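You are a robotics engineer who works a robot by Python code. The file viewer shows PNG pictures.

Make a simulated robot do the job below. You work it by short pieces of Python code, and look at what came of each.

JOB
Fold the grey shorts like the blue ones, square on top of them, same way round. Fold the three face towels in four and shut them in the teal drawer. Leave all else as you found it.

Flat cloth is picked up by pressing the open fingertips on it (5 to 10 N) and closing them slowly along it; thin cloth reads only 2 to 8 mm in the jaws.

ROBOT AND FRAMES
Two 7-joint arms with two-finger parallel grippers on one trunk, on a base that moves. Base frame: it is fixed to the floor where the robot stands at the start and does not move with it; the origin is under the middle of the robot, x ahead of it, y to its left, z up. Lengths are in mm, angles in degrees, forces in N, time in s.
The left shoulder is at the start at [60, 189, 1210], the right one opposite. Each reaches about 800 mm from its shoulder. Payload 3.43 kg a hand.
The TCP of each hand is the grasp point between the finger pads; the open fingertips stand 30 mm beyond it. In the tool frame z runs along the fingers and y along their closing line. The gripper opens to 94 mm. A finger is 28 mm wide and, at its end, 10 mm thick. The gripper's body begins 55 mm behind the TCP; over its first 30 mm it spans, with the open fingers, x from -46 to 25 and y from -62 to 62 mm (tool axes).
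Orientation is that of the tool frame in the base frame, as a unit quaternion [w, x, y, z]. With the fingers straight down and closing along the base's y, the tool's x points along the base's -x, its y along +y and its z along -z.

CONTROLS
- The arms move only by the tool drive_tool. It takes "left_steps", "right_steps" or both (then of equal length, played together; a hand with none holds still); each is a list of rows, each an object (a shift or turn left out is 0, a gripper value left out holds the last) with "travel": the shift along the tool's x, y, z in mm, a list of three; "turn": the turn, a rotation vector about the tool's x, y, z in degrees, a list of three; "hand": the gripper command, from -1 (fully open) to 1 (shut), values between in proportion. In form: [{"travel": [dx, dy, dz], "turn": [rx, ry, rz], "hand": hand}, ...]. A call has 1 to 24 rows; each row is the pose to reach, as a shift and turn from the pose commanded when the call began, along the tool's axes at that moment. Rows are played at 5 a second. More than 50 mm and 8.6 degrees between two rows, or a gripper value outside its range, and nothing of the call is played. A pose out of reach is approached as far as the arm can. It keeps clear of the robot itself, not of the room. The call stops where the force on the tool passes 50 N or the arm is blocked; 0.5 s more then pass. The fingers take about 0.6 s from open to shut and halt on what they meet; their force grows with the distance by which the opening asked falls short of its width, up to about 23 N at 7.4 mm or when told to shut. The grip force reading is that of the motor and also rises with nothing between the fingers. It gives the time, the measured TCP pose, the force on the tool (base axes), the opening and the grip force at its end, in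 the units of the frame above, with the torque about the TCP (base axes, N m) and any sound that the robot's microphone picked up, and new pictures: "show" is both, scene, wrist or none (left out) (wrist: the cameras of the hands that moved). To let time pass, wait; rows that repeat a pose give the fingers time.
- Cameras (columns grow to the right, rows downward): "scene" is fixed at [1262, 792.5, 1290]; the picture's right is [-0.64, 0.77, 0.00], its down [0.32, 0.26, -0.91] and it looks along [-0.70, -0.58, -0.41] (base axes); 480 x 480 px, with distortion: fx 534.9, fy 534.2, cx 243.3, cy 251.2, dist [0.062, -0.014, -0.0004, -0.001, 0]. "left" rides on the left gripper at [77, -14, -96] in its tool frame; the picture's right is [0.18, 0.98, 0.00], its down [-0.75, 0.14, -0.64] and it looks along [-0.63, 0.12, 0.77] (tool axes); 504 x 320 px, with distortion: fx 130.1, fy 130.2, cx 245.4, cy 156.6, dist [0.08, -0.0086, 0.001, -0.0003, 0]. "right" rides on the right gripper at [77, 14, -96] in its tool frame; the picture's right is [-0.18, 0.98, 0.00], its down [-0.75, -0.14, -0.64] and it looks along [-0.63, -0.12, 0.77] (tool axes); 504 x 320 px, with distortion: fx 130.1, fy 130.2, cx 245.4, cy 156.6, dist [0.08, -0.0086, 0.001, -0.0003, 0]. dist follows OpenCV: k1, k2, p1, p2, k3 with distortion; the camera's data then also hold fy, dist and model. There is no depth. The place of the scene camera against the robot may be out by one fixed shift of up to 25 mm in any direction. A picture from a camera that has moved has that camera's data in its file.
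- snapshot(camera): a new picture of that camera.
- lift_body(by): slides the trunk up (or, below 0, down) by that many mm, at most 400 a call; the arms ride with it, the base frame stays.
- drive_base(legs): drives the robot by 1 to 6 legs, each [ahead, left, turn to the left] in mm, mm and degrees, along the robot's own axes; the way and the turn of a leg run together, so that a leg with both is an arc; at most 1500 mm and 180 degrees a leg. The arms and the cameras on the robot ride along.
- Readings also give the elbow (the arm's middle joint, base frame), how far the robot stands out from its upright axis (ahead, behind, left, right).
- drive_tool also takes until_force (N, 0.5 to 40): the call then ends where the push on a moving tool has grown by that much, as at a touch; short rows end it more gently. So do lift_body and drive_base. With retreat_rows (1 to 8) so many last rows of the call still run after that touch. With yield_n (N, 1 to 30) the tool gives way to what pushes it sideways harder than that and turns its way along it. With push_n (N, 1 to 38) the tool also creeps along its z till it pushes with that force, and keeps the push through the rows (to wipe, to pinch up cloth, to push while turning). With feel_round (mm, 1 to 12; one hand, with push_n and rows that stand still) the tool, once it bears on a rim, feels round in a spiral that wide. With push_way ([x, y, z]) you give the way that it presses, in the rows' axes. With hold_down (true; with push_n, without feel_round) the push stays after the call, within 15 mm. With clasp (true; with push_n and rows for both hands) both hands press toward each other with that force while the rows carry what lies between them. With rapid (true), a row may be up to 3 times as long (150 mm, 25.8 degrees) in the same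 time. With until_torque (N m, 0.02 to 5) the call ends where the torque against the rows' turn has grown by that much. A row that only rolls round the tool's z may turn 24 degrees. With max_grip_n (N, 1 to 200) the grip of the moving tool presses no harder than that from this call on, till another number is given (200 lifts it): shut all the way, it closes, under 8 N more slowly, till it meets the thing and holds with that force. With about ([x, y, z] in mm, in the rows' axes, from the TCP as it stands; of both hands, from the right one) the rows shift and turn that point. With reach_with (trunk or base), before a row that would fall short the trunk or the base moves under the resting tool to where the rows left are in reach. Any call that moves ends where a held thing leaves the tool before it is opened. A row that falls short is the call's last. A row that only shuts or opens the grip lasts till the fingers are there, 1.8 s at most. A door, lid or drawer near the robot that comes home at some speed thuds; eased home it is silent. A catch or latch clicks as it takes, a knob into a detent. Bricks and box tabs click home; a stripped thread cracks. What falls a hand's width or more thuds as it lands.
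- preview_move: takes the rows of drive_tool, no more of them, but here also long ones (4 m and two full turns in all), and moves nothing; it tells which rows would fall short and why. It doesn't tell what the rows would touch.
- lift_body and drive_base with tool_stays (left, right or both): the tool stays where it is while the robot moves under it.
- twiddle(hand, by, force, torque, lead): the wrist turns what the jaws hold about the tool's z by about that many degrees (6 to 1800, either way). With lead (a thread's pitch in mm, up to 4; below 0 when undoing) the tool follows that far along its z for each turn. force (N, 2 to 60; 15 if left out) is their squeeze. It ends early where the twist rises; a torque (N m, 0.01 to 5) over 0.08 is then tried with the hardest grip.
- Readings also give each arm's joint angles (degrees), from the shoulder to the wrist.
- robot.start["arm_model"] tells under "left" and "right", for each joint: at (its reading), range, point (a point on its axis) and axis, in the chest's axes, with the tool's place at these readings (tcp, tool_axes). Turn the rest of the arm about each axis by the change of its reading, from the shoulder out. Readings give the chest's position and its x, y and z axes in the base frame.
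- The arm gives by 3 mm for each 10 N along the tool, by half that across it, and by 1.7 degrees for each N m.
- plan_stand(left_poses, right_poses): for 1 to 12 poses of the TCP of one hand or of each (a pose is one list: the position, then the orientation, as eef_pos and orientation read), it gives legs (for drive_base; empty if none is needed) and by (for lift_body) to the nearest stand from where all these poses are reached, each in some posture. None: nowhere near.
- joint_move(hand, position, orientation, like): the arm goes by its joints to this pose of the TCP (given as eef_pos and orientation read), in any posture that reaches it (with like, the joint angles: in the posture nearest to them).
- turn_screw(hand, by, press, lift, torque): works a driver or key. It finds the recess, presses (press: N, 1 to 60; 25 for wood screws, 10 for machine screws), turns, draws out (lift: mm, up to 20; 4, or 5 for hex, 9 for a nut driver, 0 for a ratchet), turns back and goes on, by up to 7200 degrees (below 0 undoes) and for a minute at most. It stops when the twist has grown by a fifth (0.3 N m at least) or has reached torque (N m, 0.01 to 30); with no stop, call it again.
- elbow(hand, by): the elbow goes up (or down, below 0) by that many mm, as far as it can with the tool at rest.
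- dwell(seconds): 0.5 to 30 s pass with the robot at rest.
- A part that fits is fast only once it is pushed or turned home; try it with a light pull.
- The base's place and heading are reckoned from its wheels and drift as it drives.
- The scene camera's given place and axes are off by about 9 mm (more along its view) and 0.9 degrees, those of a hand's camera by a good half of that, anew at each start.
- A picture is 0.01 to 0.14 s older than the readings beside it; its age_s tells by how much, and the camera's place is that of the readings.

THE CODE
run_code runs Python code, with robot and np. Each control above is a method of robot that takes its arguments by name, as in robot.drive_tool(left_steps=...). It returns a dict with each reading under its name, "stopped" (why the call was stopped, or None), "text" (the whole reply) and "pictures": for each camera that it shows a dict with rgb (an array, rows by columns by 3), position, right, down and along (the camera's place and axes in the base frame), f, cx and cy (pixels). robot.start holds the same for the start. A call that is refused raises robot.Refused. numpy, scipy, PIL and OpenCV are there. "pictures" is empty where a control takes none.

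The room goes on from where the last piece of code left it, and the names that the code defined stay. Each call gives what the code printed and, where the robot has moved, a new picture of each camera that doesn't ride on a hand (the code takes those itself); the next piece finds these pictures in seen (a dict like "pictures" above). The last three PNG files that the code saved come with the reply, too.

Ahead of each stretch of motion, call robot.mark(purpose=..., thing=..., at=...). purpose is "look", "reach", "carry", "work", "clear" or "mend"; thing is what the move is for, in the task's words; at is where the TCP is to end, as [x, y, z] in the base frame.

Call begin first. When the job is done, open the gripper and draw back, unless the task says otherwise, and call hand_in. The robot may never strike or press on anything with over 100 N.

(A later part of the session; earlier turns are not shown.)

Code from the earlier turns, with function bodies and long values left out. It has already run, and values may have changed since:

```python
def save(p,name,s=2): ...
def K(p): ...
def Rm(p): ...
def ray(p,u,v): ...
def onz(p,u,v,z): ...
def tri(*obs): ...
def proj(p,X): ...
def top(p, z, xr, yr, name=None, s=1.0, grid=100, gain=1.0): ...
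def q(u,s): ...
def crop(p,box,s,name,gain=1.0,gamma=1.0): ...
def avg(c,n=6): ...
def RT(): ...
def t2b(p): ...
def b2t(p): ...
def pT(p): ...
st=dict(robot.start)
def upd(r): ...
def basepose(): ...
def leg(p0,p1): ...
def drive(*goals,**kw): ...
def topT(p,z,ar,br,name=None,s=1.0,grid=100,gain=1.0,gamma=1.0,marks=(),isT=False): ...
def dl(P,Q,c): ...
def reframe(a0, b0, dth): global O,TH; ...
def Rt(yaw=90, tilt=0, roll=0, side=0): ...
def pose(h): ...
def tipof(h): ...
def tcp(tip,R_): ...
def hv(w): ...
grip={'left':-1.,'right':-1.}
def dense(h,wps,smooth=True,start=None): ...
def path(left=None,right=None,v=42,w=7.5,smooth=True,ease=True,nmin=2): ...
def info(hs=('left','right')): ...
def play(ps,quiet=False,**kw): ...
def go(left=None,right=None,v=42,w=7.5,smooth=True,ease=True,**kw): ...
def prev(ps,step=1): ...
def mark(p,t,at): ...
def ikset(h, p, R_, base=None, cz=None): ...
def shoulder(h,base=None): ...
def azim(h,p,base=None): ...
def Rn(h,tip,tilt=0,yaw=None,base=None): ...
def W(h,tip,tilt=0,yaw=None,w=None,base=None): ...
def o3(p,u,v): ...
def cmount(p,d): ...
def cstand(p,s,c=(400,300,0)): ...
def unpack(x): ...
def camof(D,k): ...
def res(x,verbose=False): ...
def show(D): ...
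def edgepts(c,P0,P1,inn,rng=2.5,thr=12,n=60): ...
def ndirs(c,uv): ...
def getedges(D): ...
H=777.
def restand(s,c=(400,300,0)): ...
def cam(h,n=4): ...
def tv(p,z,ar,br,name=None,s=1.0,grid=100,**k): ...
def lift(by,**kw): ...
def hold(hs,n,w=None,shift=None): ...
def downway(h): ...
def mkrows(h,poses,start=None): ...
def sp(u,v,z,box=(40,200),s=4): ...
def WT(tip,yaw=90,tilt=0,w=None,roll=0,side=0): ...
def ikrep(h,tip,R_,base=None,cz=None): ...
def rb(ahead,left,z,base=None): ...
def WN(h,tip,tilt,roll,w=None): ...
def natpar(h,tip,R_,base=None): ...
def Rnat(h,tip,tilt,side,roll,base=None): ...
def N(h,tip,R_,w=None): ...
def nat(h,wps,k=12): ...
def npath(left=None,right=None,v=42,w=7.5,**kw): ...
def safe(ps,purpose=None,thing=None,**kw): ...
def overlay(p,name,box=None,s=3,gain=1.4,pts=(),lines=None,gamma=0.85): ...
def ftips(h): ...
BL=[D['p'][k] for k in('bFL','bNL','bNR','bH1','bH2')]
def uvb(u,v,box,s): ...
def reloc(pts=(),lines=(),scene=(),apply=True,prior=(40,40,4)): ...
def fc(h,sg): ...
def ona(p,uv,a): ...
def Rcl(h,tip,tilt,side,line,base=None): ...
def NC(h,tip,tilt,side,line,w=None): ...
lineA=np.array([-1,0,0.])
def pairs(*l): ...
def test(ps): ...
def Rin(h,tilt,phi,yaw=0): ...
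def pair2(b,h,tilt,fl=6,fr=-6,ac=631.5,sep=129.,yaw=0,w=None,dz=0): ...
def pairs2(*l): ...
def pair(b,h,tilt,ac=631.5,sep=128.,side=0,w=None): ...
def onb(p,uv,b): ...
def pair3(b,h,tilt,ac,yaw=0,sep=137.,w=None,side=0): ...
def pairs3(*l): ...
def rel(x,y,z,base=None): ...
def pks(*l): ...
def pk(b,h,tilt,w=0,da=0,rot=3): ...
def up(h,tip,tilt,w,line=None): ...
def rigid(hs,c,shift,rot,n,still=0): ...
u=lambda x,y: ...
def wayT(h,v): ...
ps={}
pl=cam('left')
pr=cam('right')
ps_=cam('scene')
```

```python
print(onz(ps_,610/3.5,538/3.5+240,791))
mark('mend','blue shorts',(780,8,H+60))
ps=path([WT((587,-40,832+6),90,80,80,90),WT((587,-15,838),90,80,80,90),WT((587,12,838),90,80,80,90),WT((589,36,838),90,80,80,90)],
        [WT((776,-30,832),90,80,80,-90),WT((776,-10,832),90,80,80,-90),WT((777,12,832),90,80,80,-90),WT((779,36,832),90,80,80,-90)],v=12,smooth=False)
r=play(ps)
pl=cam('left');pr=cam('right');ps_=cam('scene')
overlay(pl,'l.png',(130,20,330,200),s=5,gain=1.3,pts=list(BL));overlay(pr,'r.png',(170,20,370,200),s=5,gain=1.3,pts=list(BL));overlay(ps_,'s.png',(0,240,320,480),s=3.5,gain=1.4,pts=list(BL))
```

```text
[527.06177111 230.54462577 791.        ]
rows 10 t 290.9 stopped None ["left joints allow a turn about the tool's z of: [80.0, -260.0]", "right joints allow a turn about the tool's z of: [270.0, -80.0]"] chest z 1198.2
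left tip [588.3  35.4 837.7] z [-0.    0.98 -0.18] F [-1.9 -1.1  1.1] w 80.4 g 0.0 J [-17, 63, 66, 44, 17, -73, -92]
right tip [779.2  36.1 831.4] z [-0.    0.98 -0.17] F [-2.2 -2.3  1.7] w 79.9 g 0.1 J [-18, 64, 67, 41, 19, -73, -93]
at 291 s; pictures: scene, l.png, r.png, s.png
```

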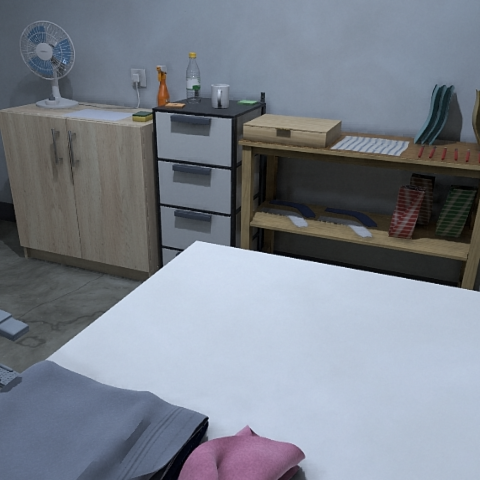

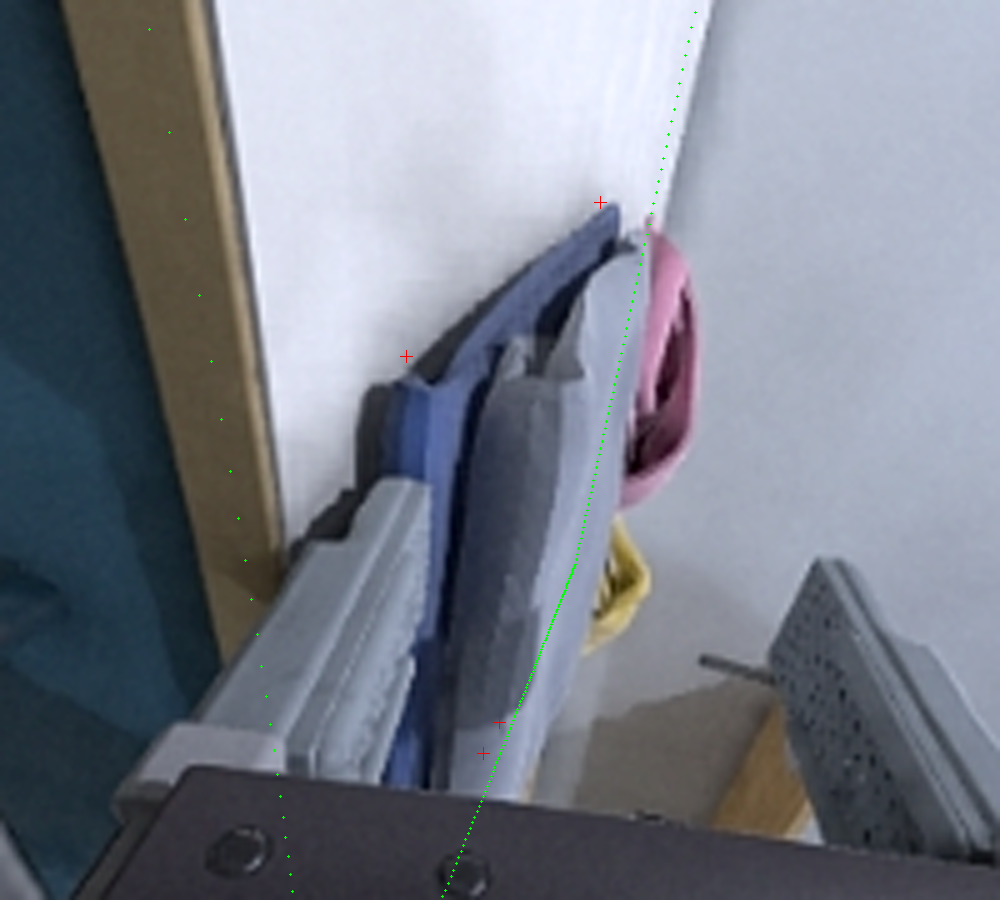

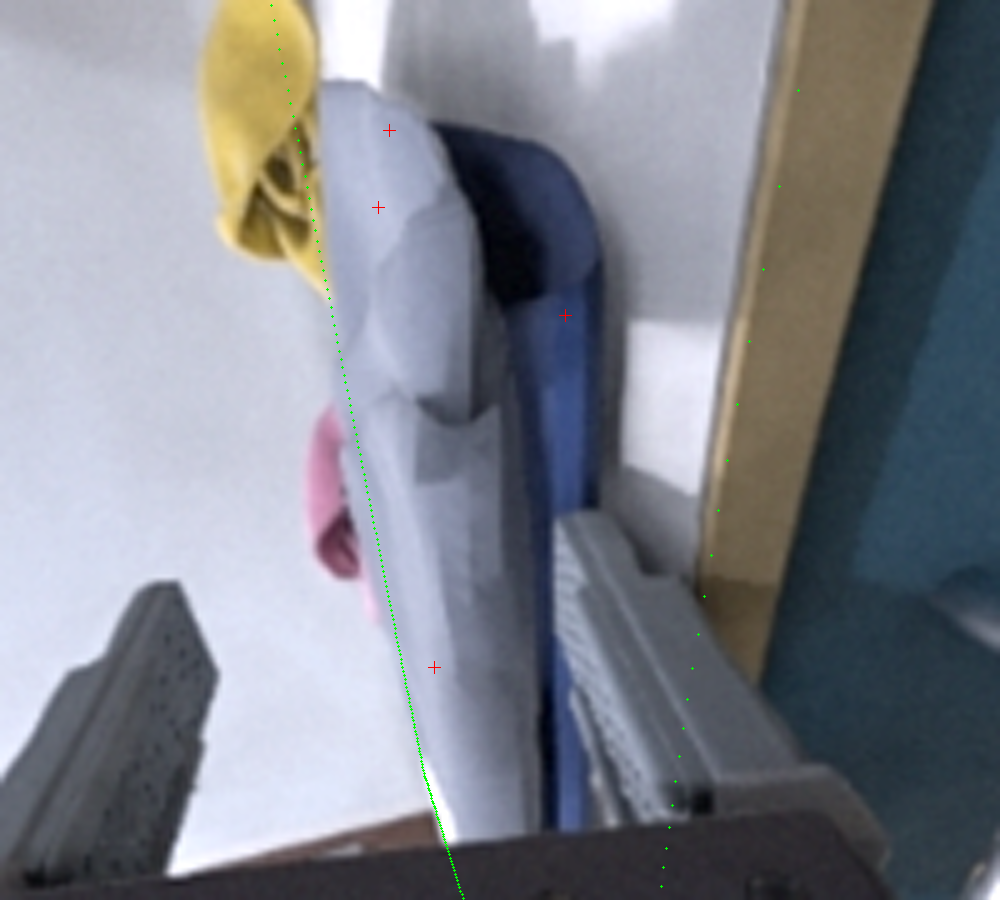

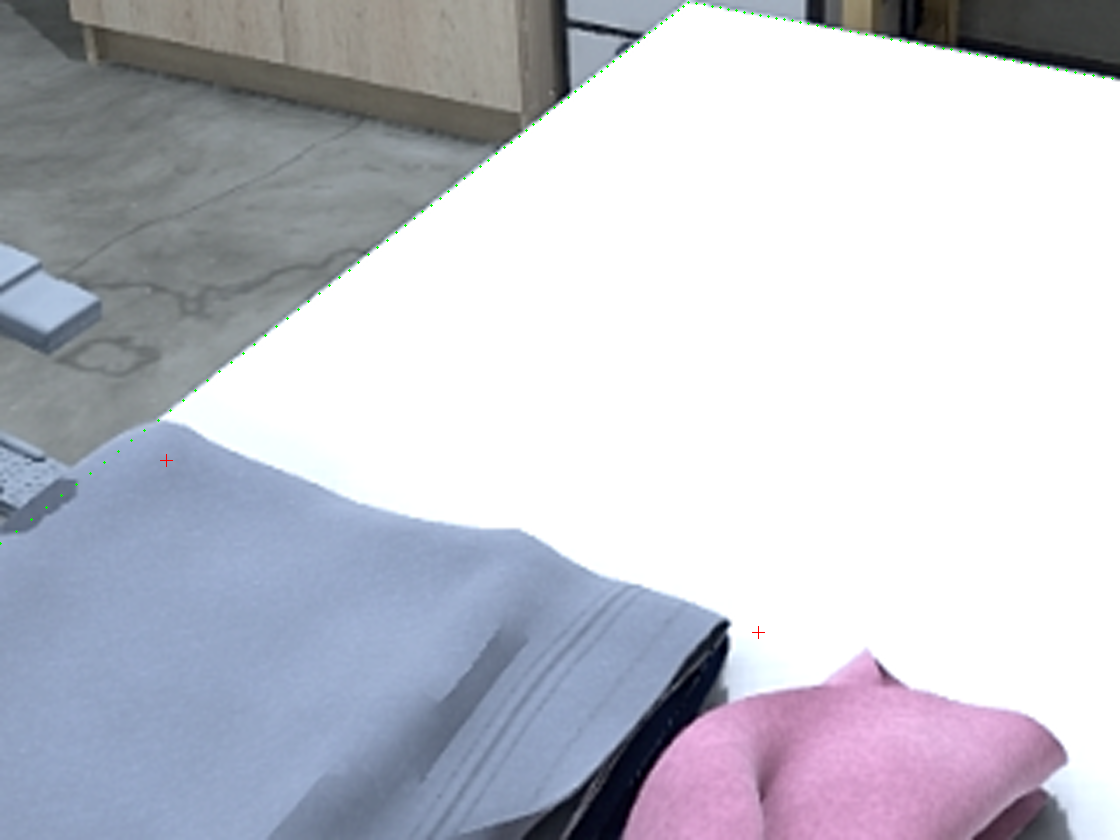

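```python
ps={}
for h,db in(('left',6),('right',9)):
    p,R_=pose(h); ps[h]=[(p+[0,db*.5,0],R_,grip[h]),(p+[0,db,0],R_,grip[h]),(p+[0,db,0],R_,grip[h])]
play(ps,quiet=True)
hd=basepose()[2]
ps=npath([N('left',np.array([586,5,846.]),Rt(90,80,90),80),NC('left',(560,-25,900),66,0,lineA,70),NC('left',(520,-60,960),40,0,lineA,60)],
         [N('right',np.array([780,5,840.]),Rt(90,80,-90),80),NC('right',(810,-25,900),66,0,lineA,70),NC('right',(870,-60,960),40,0,lineA,60)])
safe(ps,'clear','grey shorts')
pl=cam('left');pr=cam('right');ps_=cam('scene')
tv(pl,H+30,(480,920),(-40,380),'l.png',s=2.2,grid=50,gain=1.3);tv(pr,H+30,(480,920),(-40,380),'r.png',s=2.2,grid=50,gain=1.3);overlay(ps_,'s.png',(0,240,320,480),s=3.5,gain=1.4,pts=list(BL))
print(st['stands out'],st['trunk travel left (down, up)'])
```

```text
rows 8 t 293.7 stopped None ["left joints allow a turn about the tool's z of: [80.0, -260.0]", "right joints allow a turn about the tool's z of: [260.0, -80.0]"] chest z 1198.0
left tip [521.2 -60.5 959.8] z [ 0.03  0.64 -0.77] F [ 0.4 -0.2  0.2] w 60.4 g 0.0 J [-4, 5, 61, 97, 2, -23, -89]
right tip [869.5 -60.8 959.4] z [-0.01  0.64 -0.77] F [-1.7 -1.   0.7] w 60.8 g 0.1 J [0, 2, 64, 96, 0, -22, -89]
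[530.0, 260.0, 270.0, 290.0] [-771.0, 219.0]
at 294 s; pictures: scene, l.png, r.png, s.png
```

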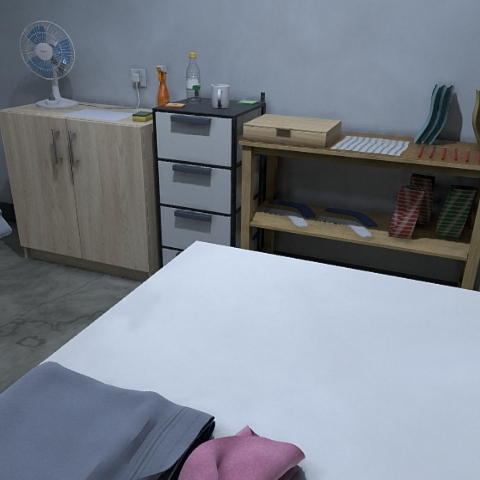

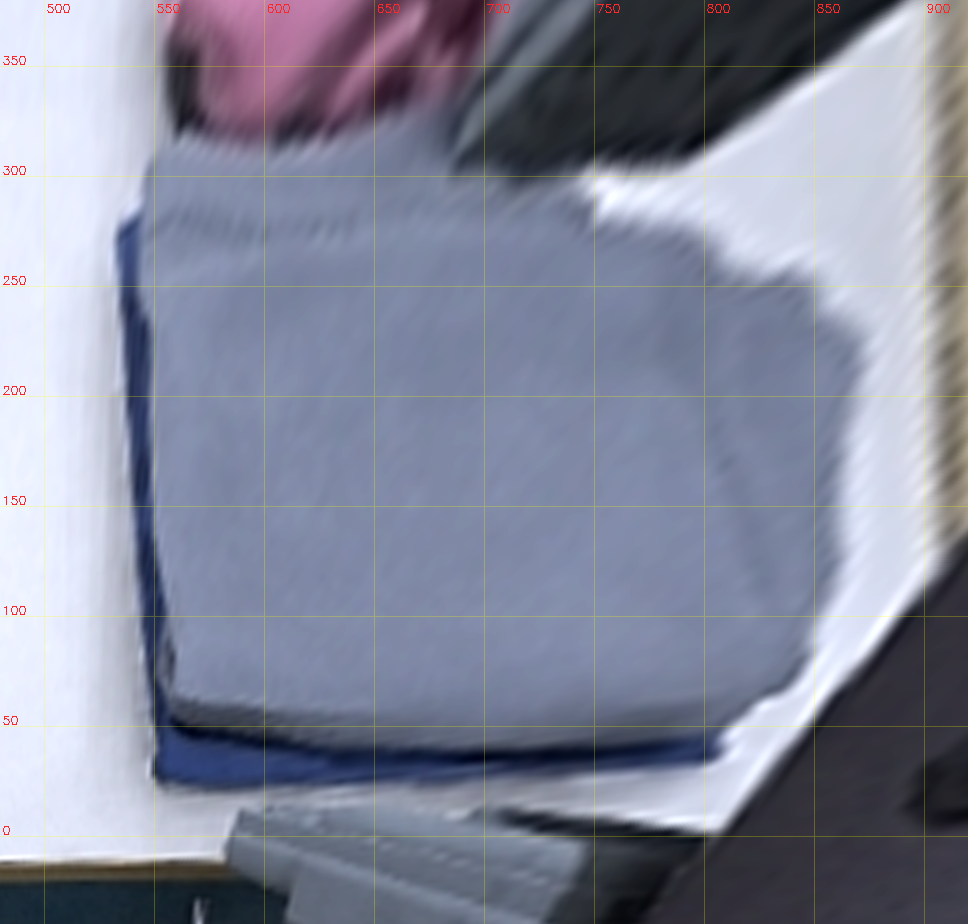

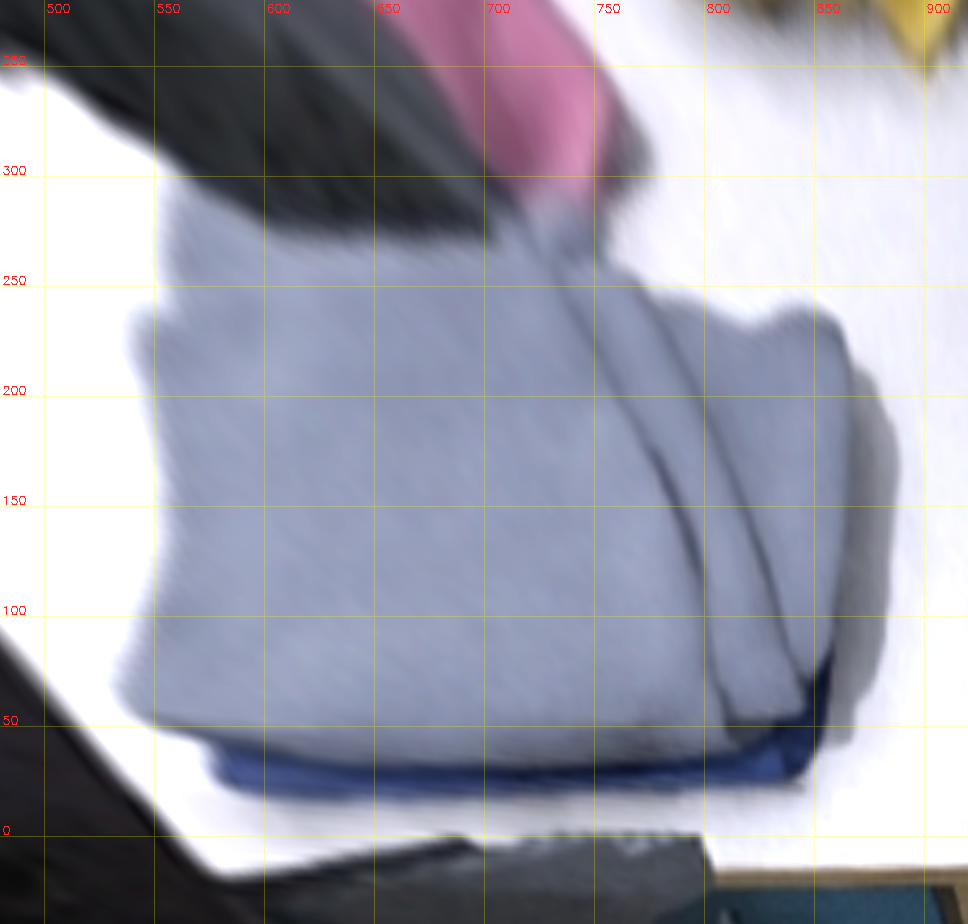

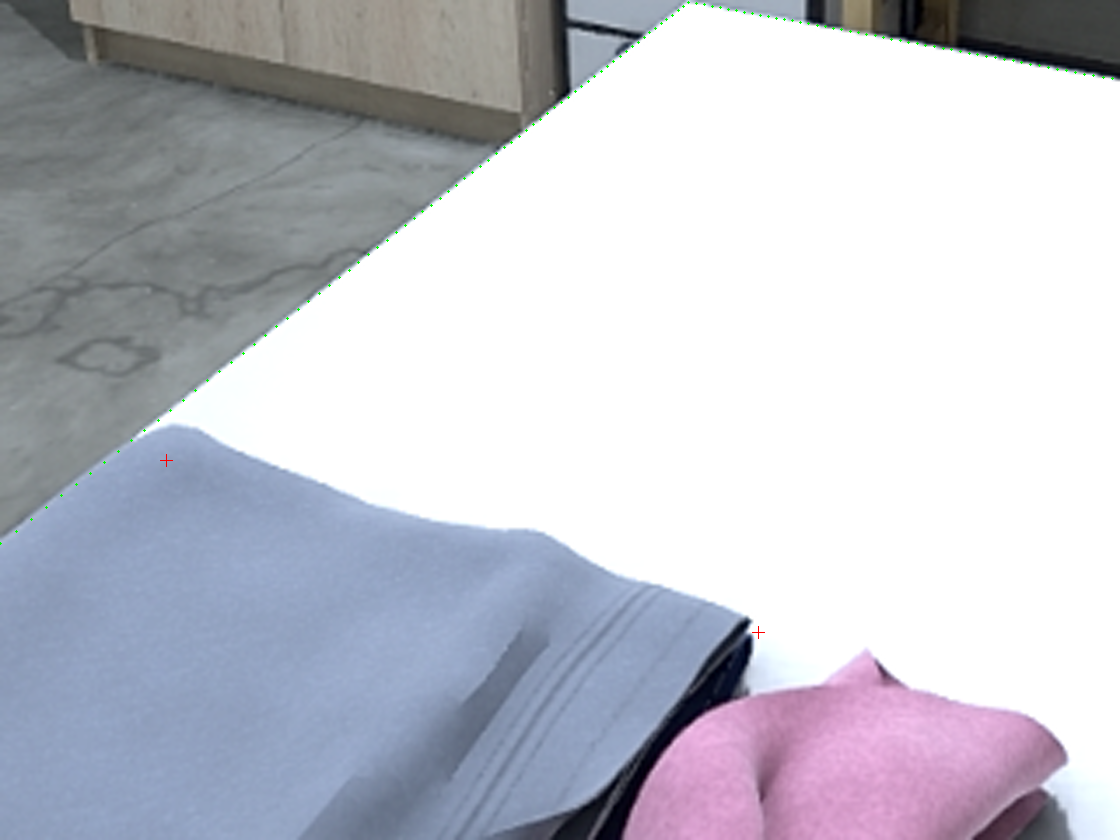

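```python
mark('reach','pink face towel',(585,270,1080))
lift(102)
drive((420,-200,90))
pl=cam('left');pr=cam('right');ps_=cam('scene')
overlay(pl,'l.png',s=2,gain=1.1);overlay(pr,'r.png',s=2,gain=1.1);overlay(ps_,'s.png',s=2,gain=1.2,pts=ftips('left')+ftips('right'));info()
```

```text
lift 102 None chest z 1295.8
legs [[354.1 267.9  -0.4]] stopped None base [ 421.6 -207.    90.3]
left tip [ 254.3  289.2 1061.1] z [ 0.03  0.64 -0.77] F [-0.2 -0.2  1.2] w 60.4 g 0.0 J [-4, 4, 61, 97, 2, -22, -89]
right tip [ 603.8  287.9 1060.8] z [-0.01  0.64 -0.77] F [-1.8 -0.5  0.5] w 60.8 g 0.0 J [0, 2, 64, 96, 0, -22, -89]
at 299 s; pictures: scene, l.png, r.png, s.png
```

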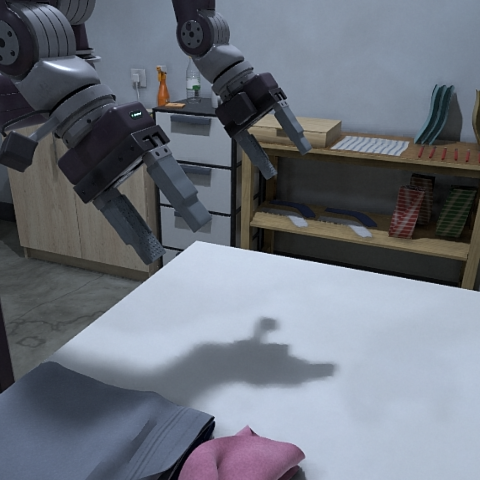

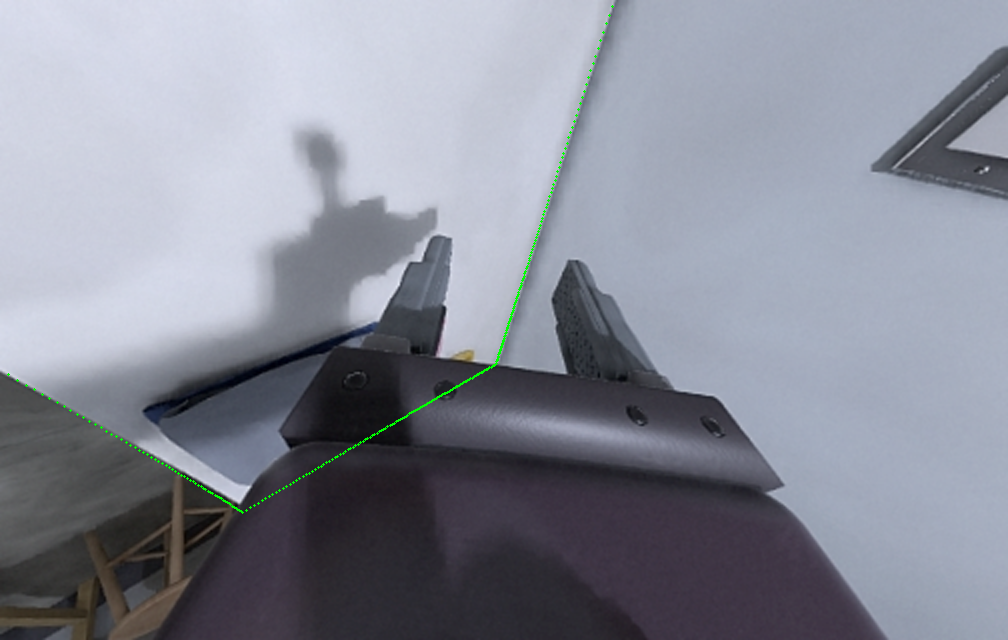

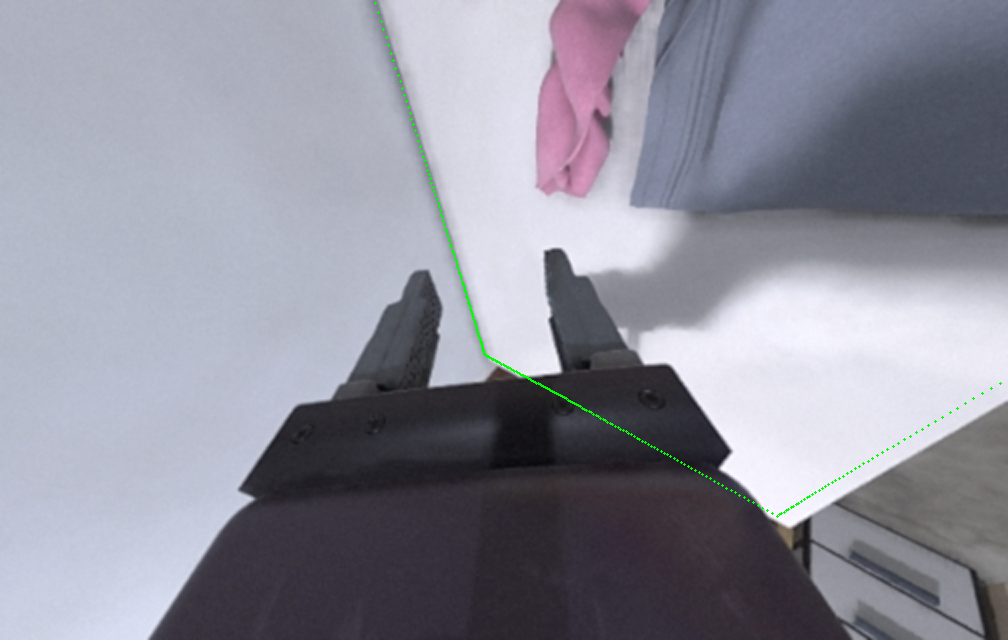

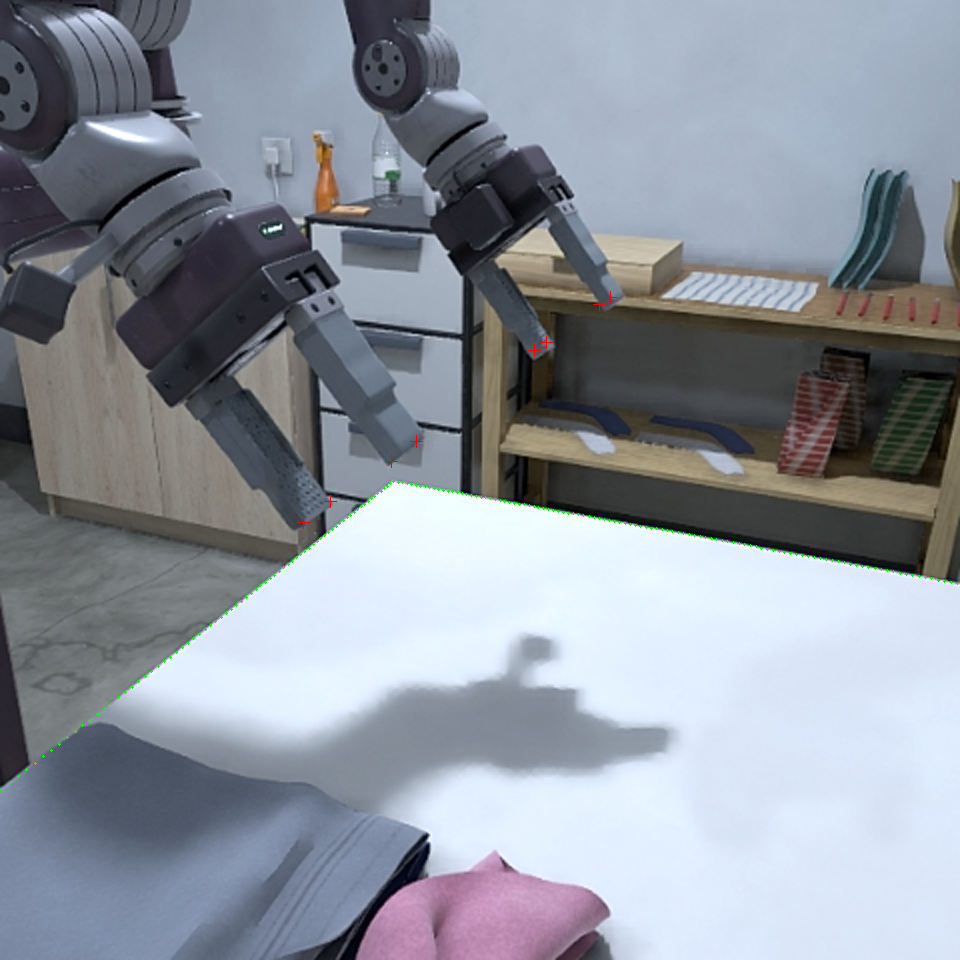

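```python
tip=np.array([728,325,H+140.])
print(ikrep('right',tip,Rcl('right',tip,15,0,lineA)),ikrep('right',tip-[0,20,130],Rcl('right',tip-[0,20,130],10,0,lineA)))
ps=npath(right=[NC('right',tip,15,0,lineA,44)])
safe(ps,'reach','pink face towel')
pr=cam('right',6)
overlay(pr,'r0.png',(100,0,420,200),s=3.5,gain=1.2,lines=[]);tv(pr,H+30,(520,860),(220,520),'r.png',s=3,grid=50,gain=1.2)
```

```text
j1 14 j2 36..80 j5 -0..0 j6 3..25 j7 -104..-104 j1 15 j2 69..100 j5 -0..0 j6 5..20 j7 -104..-104
rows 6 t 301.2 stopped None ["right joints allow a turn about the tool's z of: [290.0, -70.0]"] chest z 1299.9
right tip [728.7 324.6 916.6] z [ 0.06  0.25 -0.97] F [-1.1 -0.1  0.5] w 45.8 g 0.0 J [15, 53, 28, 77, 2, 6, -106]
at 301 s; pictures: scene, r0.png, r.png
```

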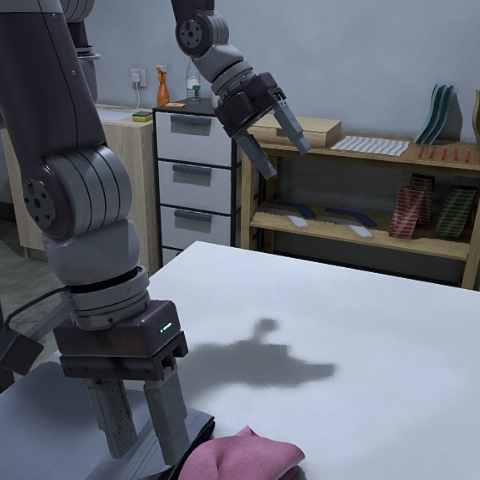

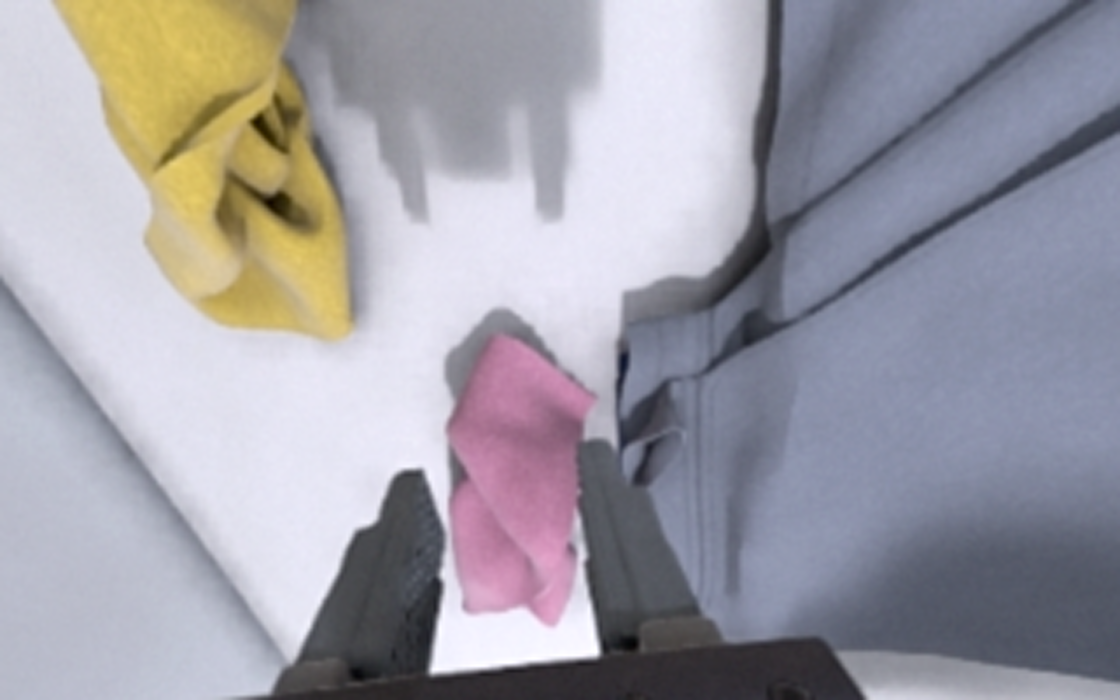

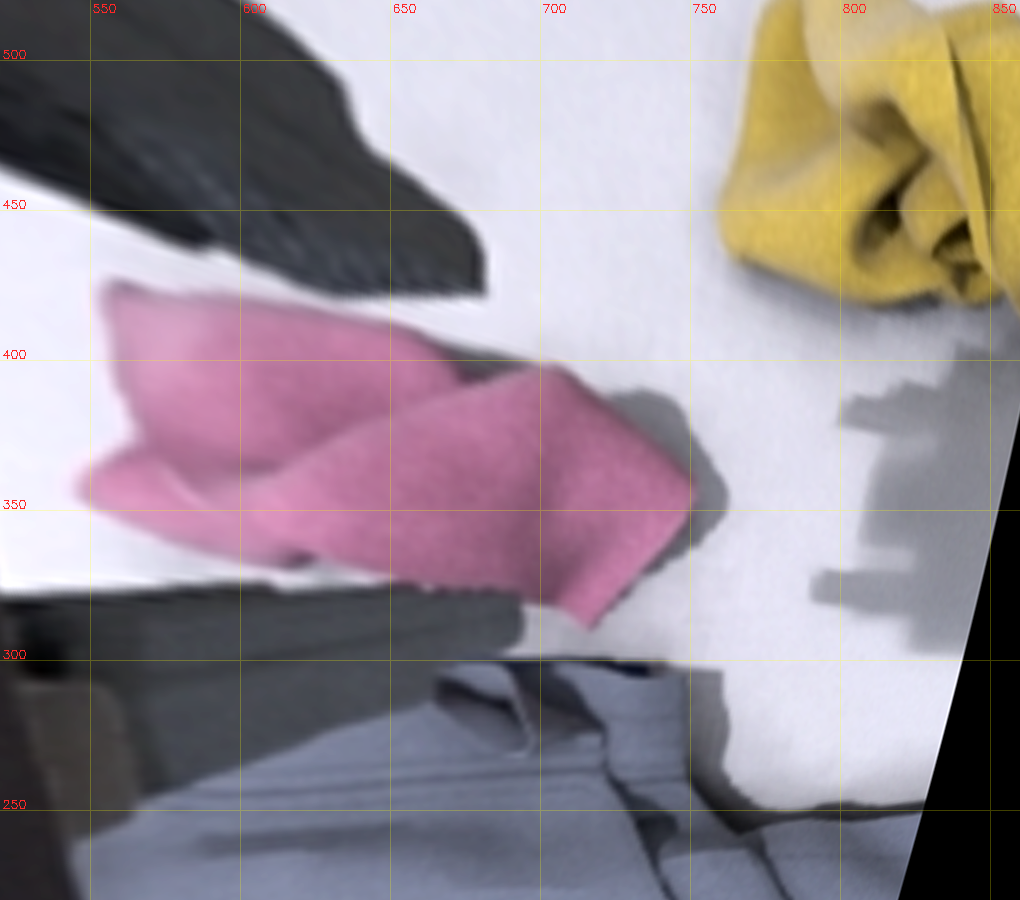

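```python
prA=pr
ps=npath(right=[NC('right',(708,250,H+85),10,0,lineA,6)])
safe(ps,'work','grey shorts')
pr=cam('right',6);ps_=cam('scene')
overlay(pr,'r0.png',(170,50,330,170),s=7,gain=1.4,lines=[]);overlay(prA,'r1.png',(200,70,360,190),s=7,gain=1.4,lines=[])
```

```text
rows 4 t 302.5 stopped None ["right joints allow a turn about the tool's z of: [360.0, -230.0]"] chest z 1298.1
right tip [707.9 249.4 862.6] z [ 0.04  0.17 -0.98] F [-0.7  0.2  0.4] w 5.6 g 0.1 J [14, 53, 38, 79, 0, -1, -104]
at 302 s; pictures: scene, r0.png, r1.png
```

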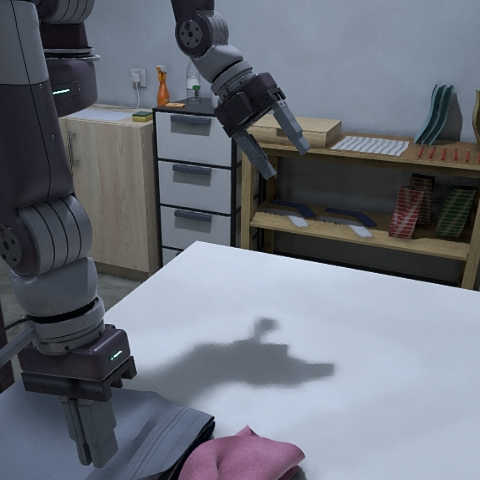

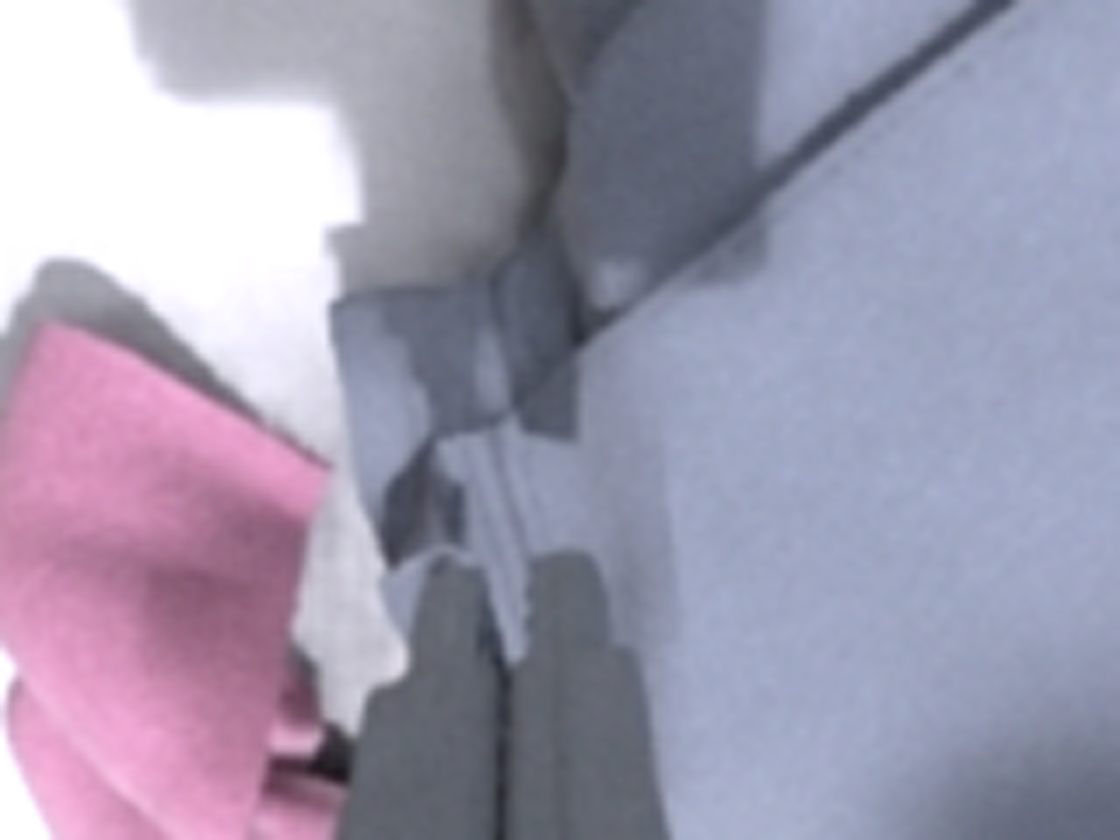

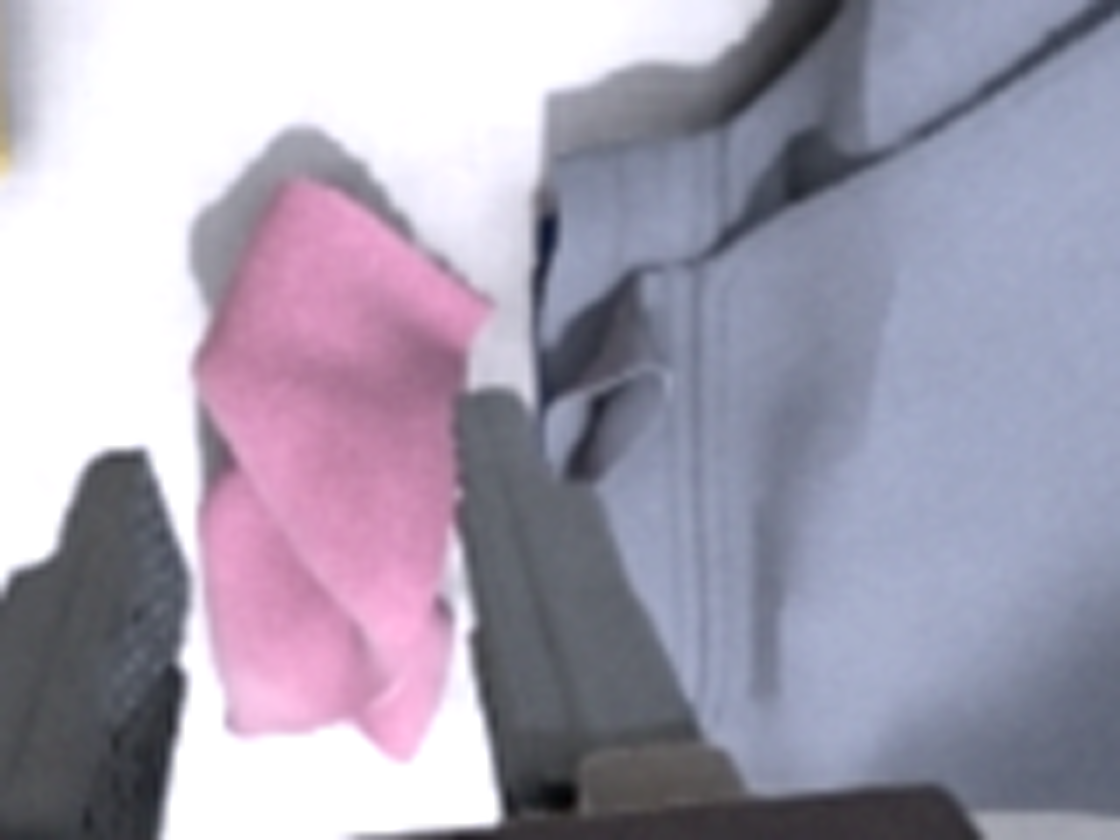

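```python
A=lambda x,y:uvb(x,y,(200,70,360,190),7); B=lambda x,y:uvb(x,y,(170,50,330,170),7)
for n,a,b in [('pink corner',(493,305),(332,468)),('pink 2',(295,178),(45,322)),('seam/band',(700,262),(505,420)),('flap root',(640,272),(437,440)),('flap tip',(665,372),(462,552)),('flap rim',(553,402),(385,575)),('lower waist corner',(553,160),(333,303))]:
    print(n,tri((prA,*A(*a)),(pr,*B(*b))))
```

```text
pink corner (array([707.7, 314.3, 780.9]), [0.3, 0.3])
pink 2 (array([750.1, 359.6, 797.2]), [0.1, 0.1])
seam/band (array([720.4, 262.8, 802.1]), [0.6, 0.6])
flap root (array([721. , 275.9, 808.5]), [0.2, 0.2])
flap tip (array([704.3, 269.9, 826.8]), [0.1, 0.1])
flap rim (array([690.8, 296.4, 808.2]), [0.9, 0.9])
lower waist corner (array([745.1, 296.1, 793.8]), [0.4, 0.4])
at 302 s; pictures: none, as the robot has not moved
```

```python
print(ikrep('right',np.array([702,343,H+2.]),Rcl('right',np.array([702,343,H+2.]),0,0,lineA)))
ps=npath(right=[NC('right',(700,240,822),6,0,lineA,6),NC('right',(702,252,812),5,0,lineA,6),NC('right',(708,280,810),4,0,lineA,6),NC('right',(711,296,806),3,0,lineA,6)],v=14)
safe(ps,'work','grey shorts')
line=[-np.cos(np.radians(15)),-np.sin(np.radians(15)),0]
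ps=npath(right=[NC('right',(710,305,835),2,0,lineA,20),NC('right',(701,340,862),0,0,line,36)],v=25)
safe(ps,'reach','pink face towel')
pr=cam('right',6);ps_=cam('scene')
overlay(pr,'r0.png',(170,50,330,170),s=7,gain=1.3,lines=[],pts=[p-[0,0,p[2]-H-3] for p in ftips('right')])
```

```text
j1 11 j2 94..112 j5 -0..0 j6 36..43 j7 -101..-101
rows 9 t 304.7 stopped None ["right joints allow a turn about the tool's z of: [270.0, -70.0]"] chest z 1298.2
right tip [711.5 295.5 805.3] z [ 0.01  0.04 -1.  ] F [-0.7 -0.2  0.4] w 5.6 g 0.1 J [13, 75, 25, 57, 0, 20, -103]
rows 5 t 306.2 stopped None ["right joints allow a turn about the tool's z of: [280.0, -50.0]"] chest z 1298.2
right tip [700.3 340.5 863. ] z [ 0. -0. -1.] F [-0.3 -0.1  0.3] w 36.5 g 0.1 J [11, 74, 18, 53, 0, 35, -116]
at 306 s; pictures: scene, r0.png
```

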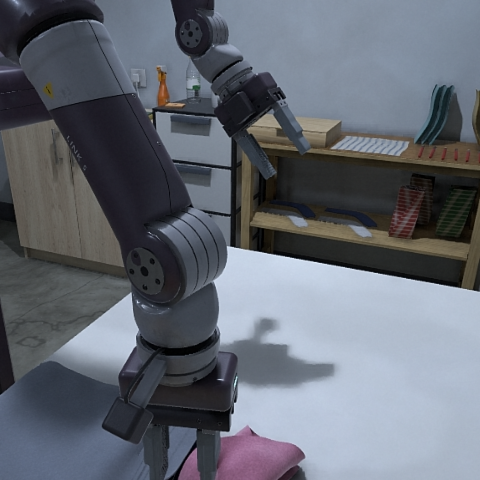

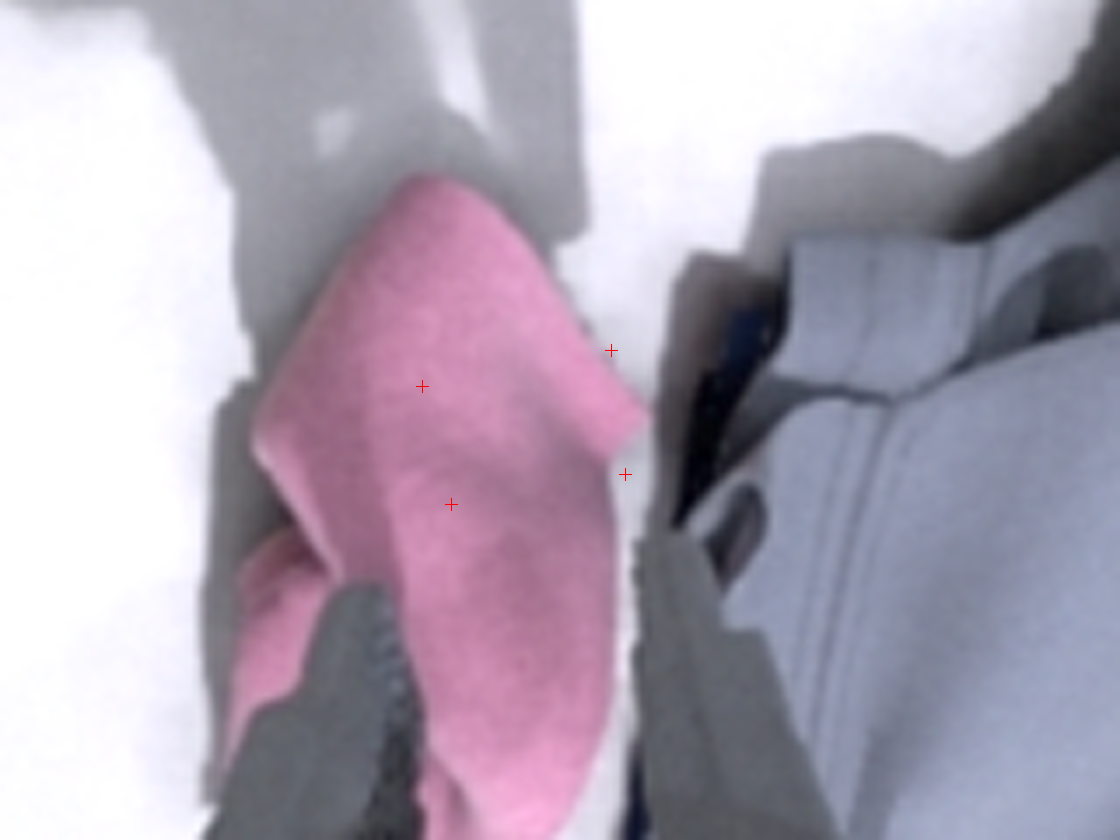

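```python
def pinch(hs,n=8,pre=3,f=7,way=None):
    ps=hold(hs,n,0)
    for h in hs: ps[h]=[(ps[h][0][0],ps[h][0][1],grip[h])]*pre+ps[h]+[ps[h][-1]]
    kw={} if way is None else {'push_way':way}
    return play(ps,push_n=f,**kw)
ps=npath(right=[NC('right',(703,343,H+30),0,0,line,36),NC('right',(703,343,H+5),0,0,line,36)],v=25)
safe(ps,'reach','pink face towel',until_force=5)
pr=cam('right',4);overlay(pr,'r0.png',(170,50,330,170),s=6,gain=1.3,lines=[])
mark('work','pink face towel',(703,343,H+32))
pinch(('right',))
pr=cam('right',4);overlay(pr,'r1.png',(170,50,330,170),s=6,gain=1.3,lines=[])
```

```text
rows 5 t 309.6 stopped stopped in row 4 (right hand): the force on the tool changed by as much as was asked; the commanded pose now lies on the row's line, as far along as the tool got ["right joints allow a turn about the tool's z of: [280.0, -50.0]", "stopped in row 4 (right hand): the force on the tool changed by as much as was asked; the commanded pose now lies on the row's line, as far along as the tool got"] chest z 1298.2
right tip [702.8 344.5 803.7] z [-0.01  0.01 -1.  ] F [ 0.5 -1.1  4.4] w 35.5 g 0.1 J [11, 89, 13, 41, 1, 36, -117]
rows 12 t 316.9 stopped None ["right joints allow a turn about the tool's z of: [280.0, -50.0]"] chest z 1298.3
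right tip [702.9 345.9 801.4] z [-0.01  0.01 -1.  ] F [-1.2  2.1  7.3] w 0.6 g 0.9 J [11, 90, 13, 40, 1, 37, -117]
at 317 s; pictures: scene, r0.png, r1.png
```

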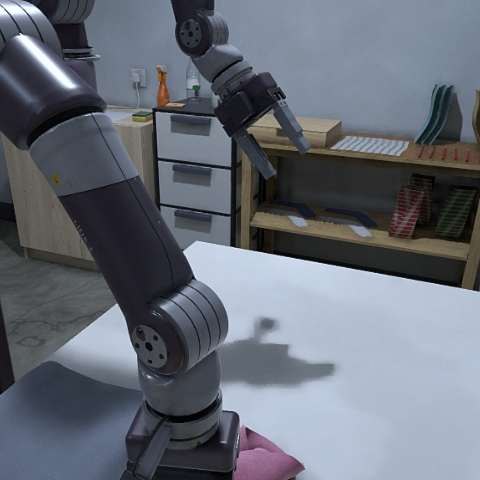

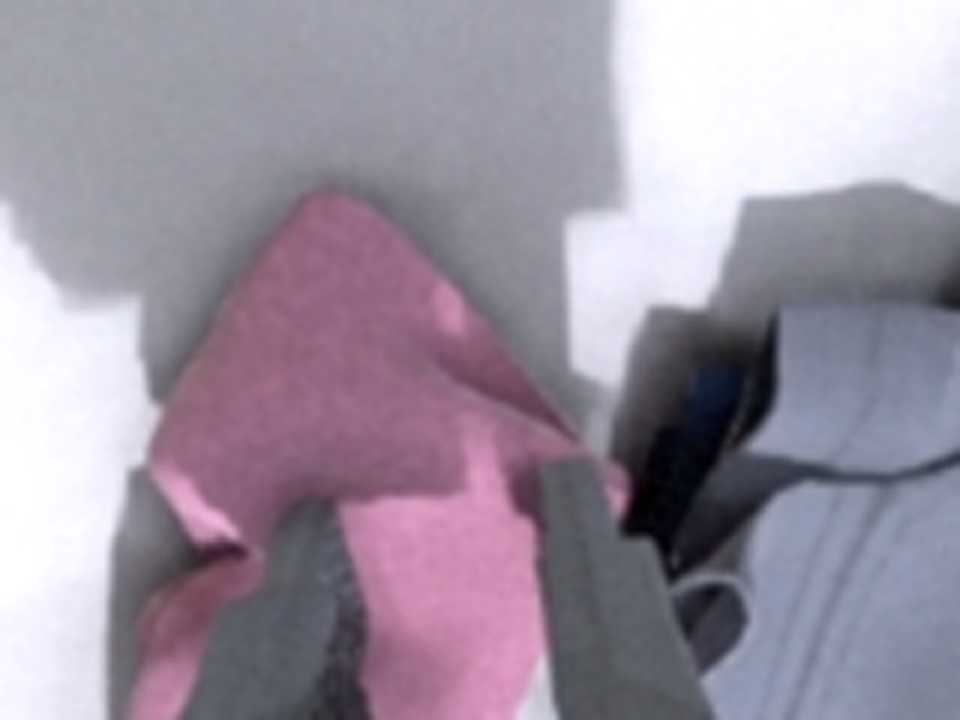

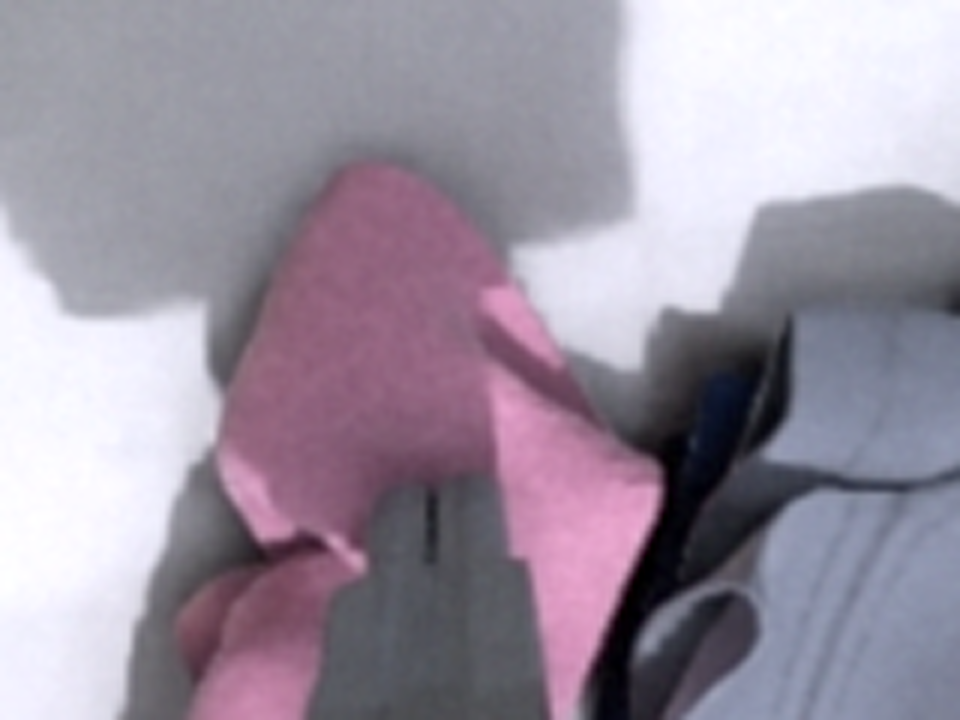

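```python
prB=pr
ps=npath(right=[NC('right',(704,342,H+50),0,0,line,0),NC('right',(712,335,H+75),0,0,line,50)],v=25)
safe(ps,'mend','pink face towel')
pr=cam('right',6);overlay(pr,'r0.png',(170,50,330,170),s=6,gain=1.3,lines=[]);ps_=cam('scene');pl=cam('left')
tv(pr,H+20,(600,800),(270,440),'r.png',s=5,grid=20,gain=1.2)
```

```text
rows 4 t 318.1 stopped None ["right joints allow a turn about the tool's z of: [290.0, -50.0]"] chest z 1298.2
right tip [712.2 332.2 848.7] z [ 0.01 -0.   -1.  ] F [-0.2  0.1 -0.2] w 50.2 g 0.1 J [12, 75, 19, 52, -1, 33, -116]
at 318 s; pictures: scene, r0.png, r.png
```

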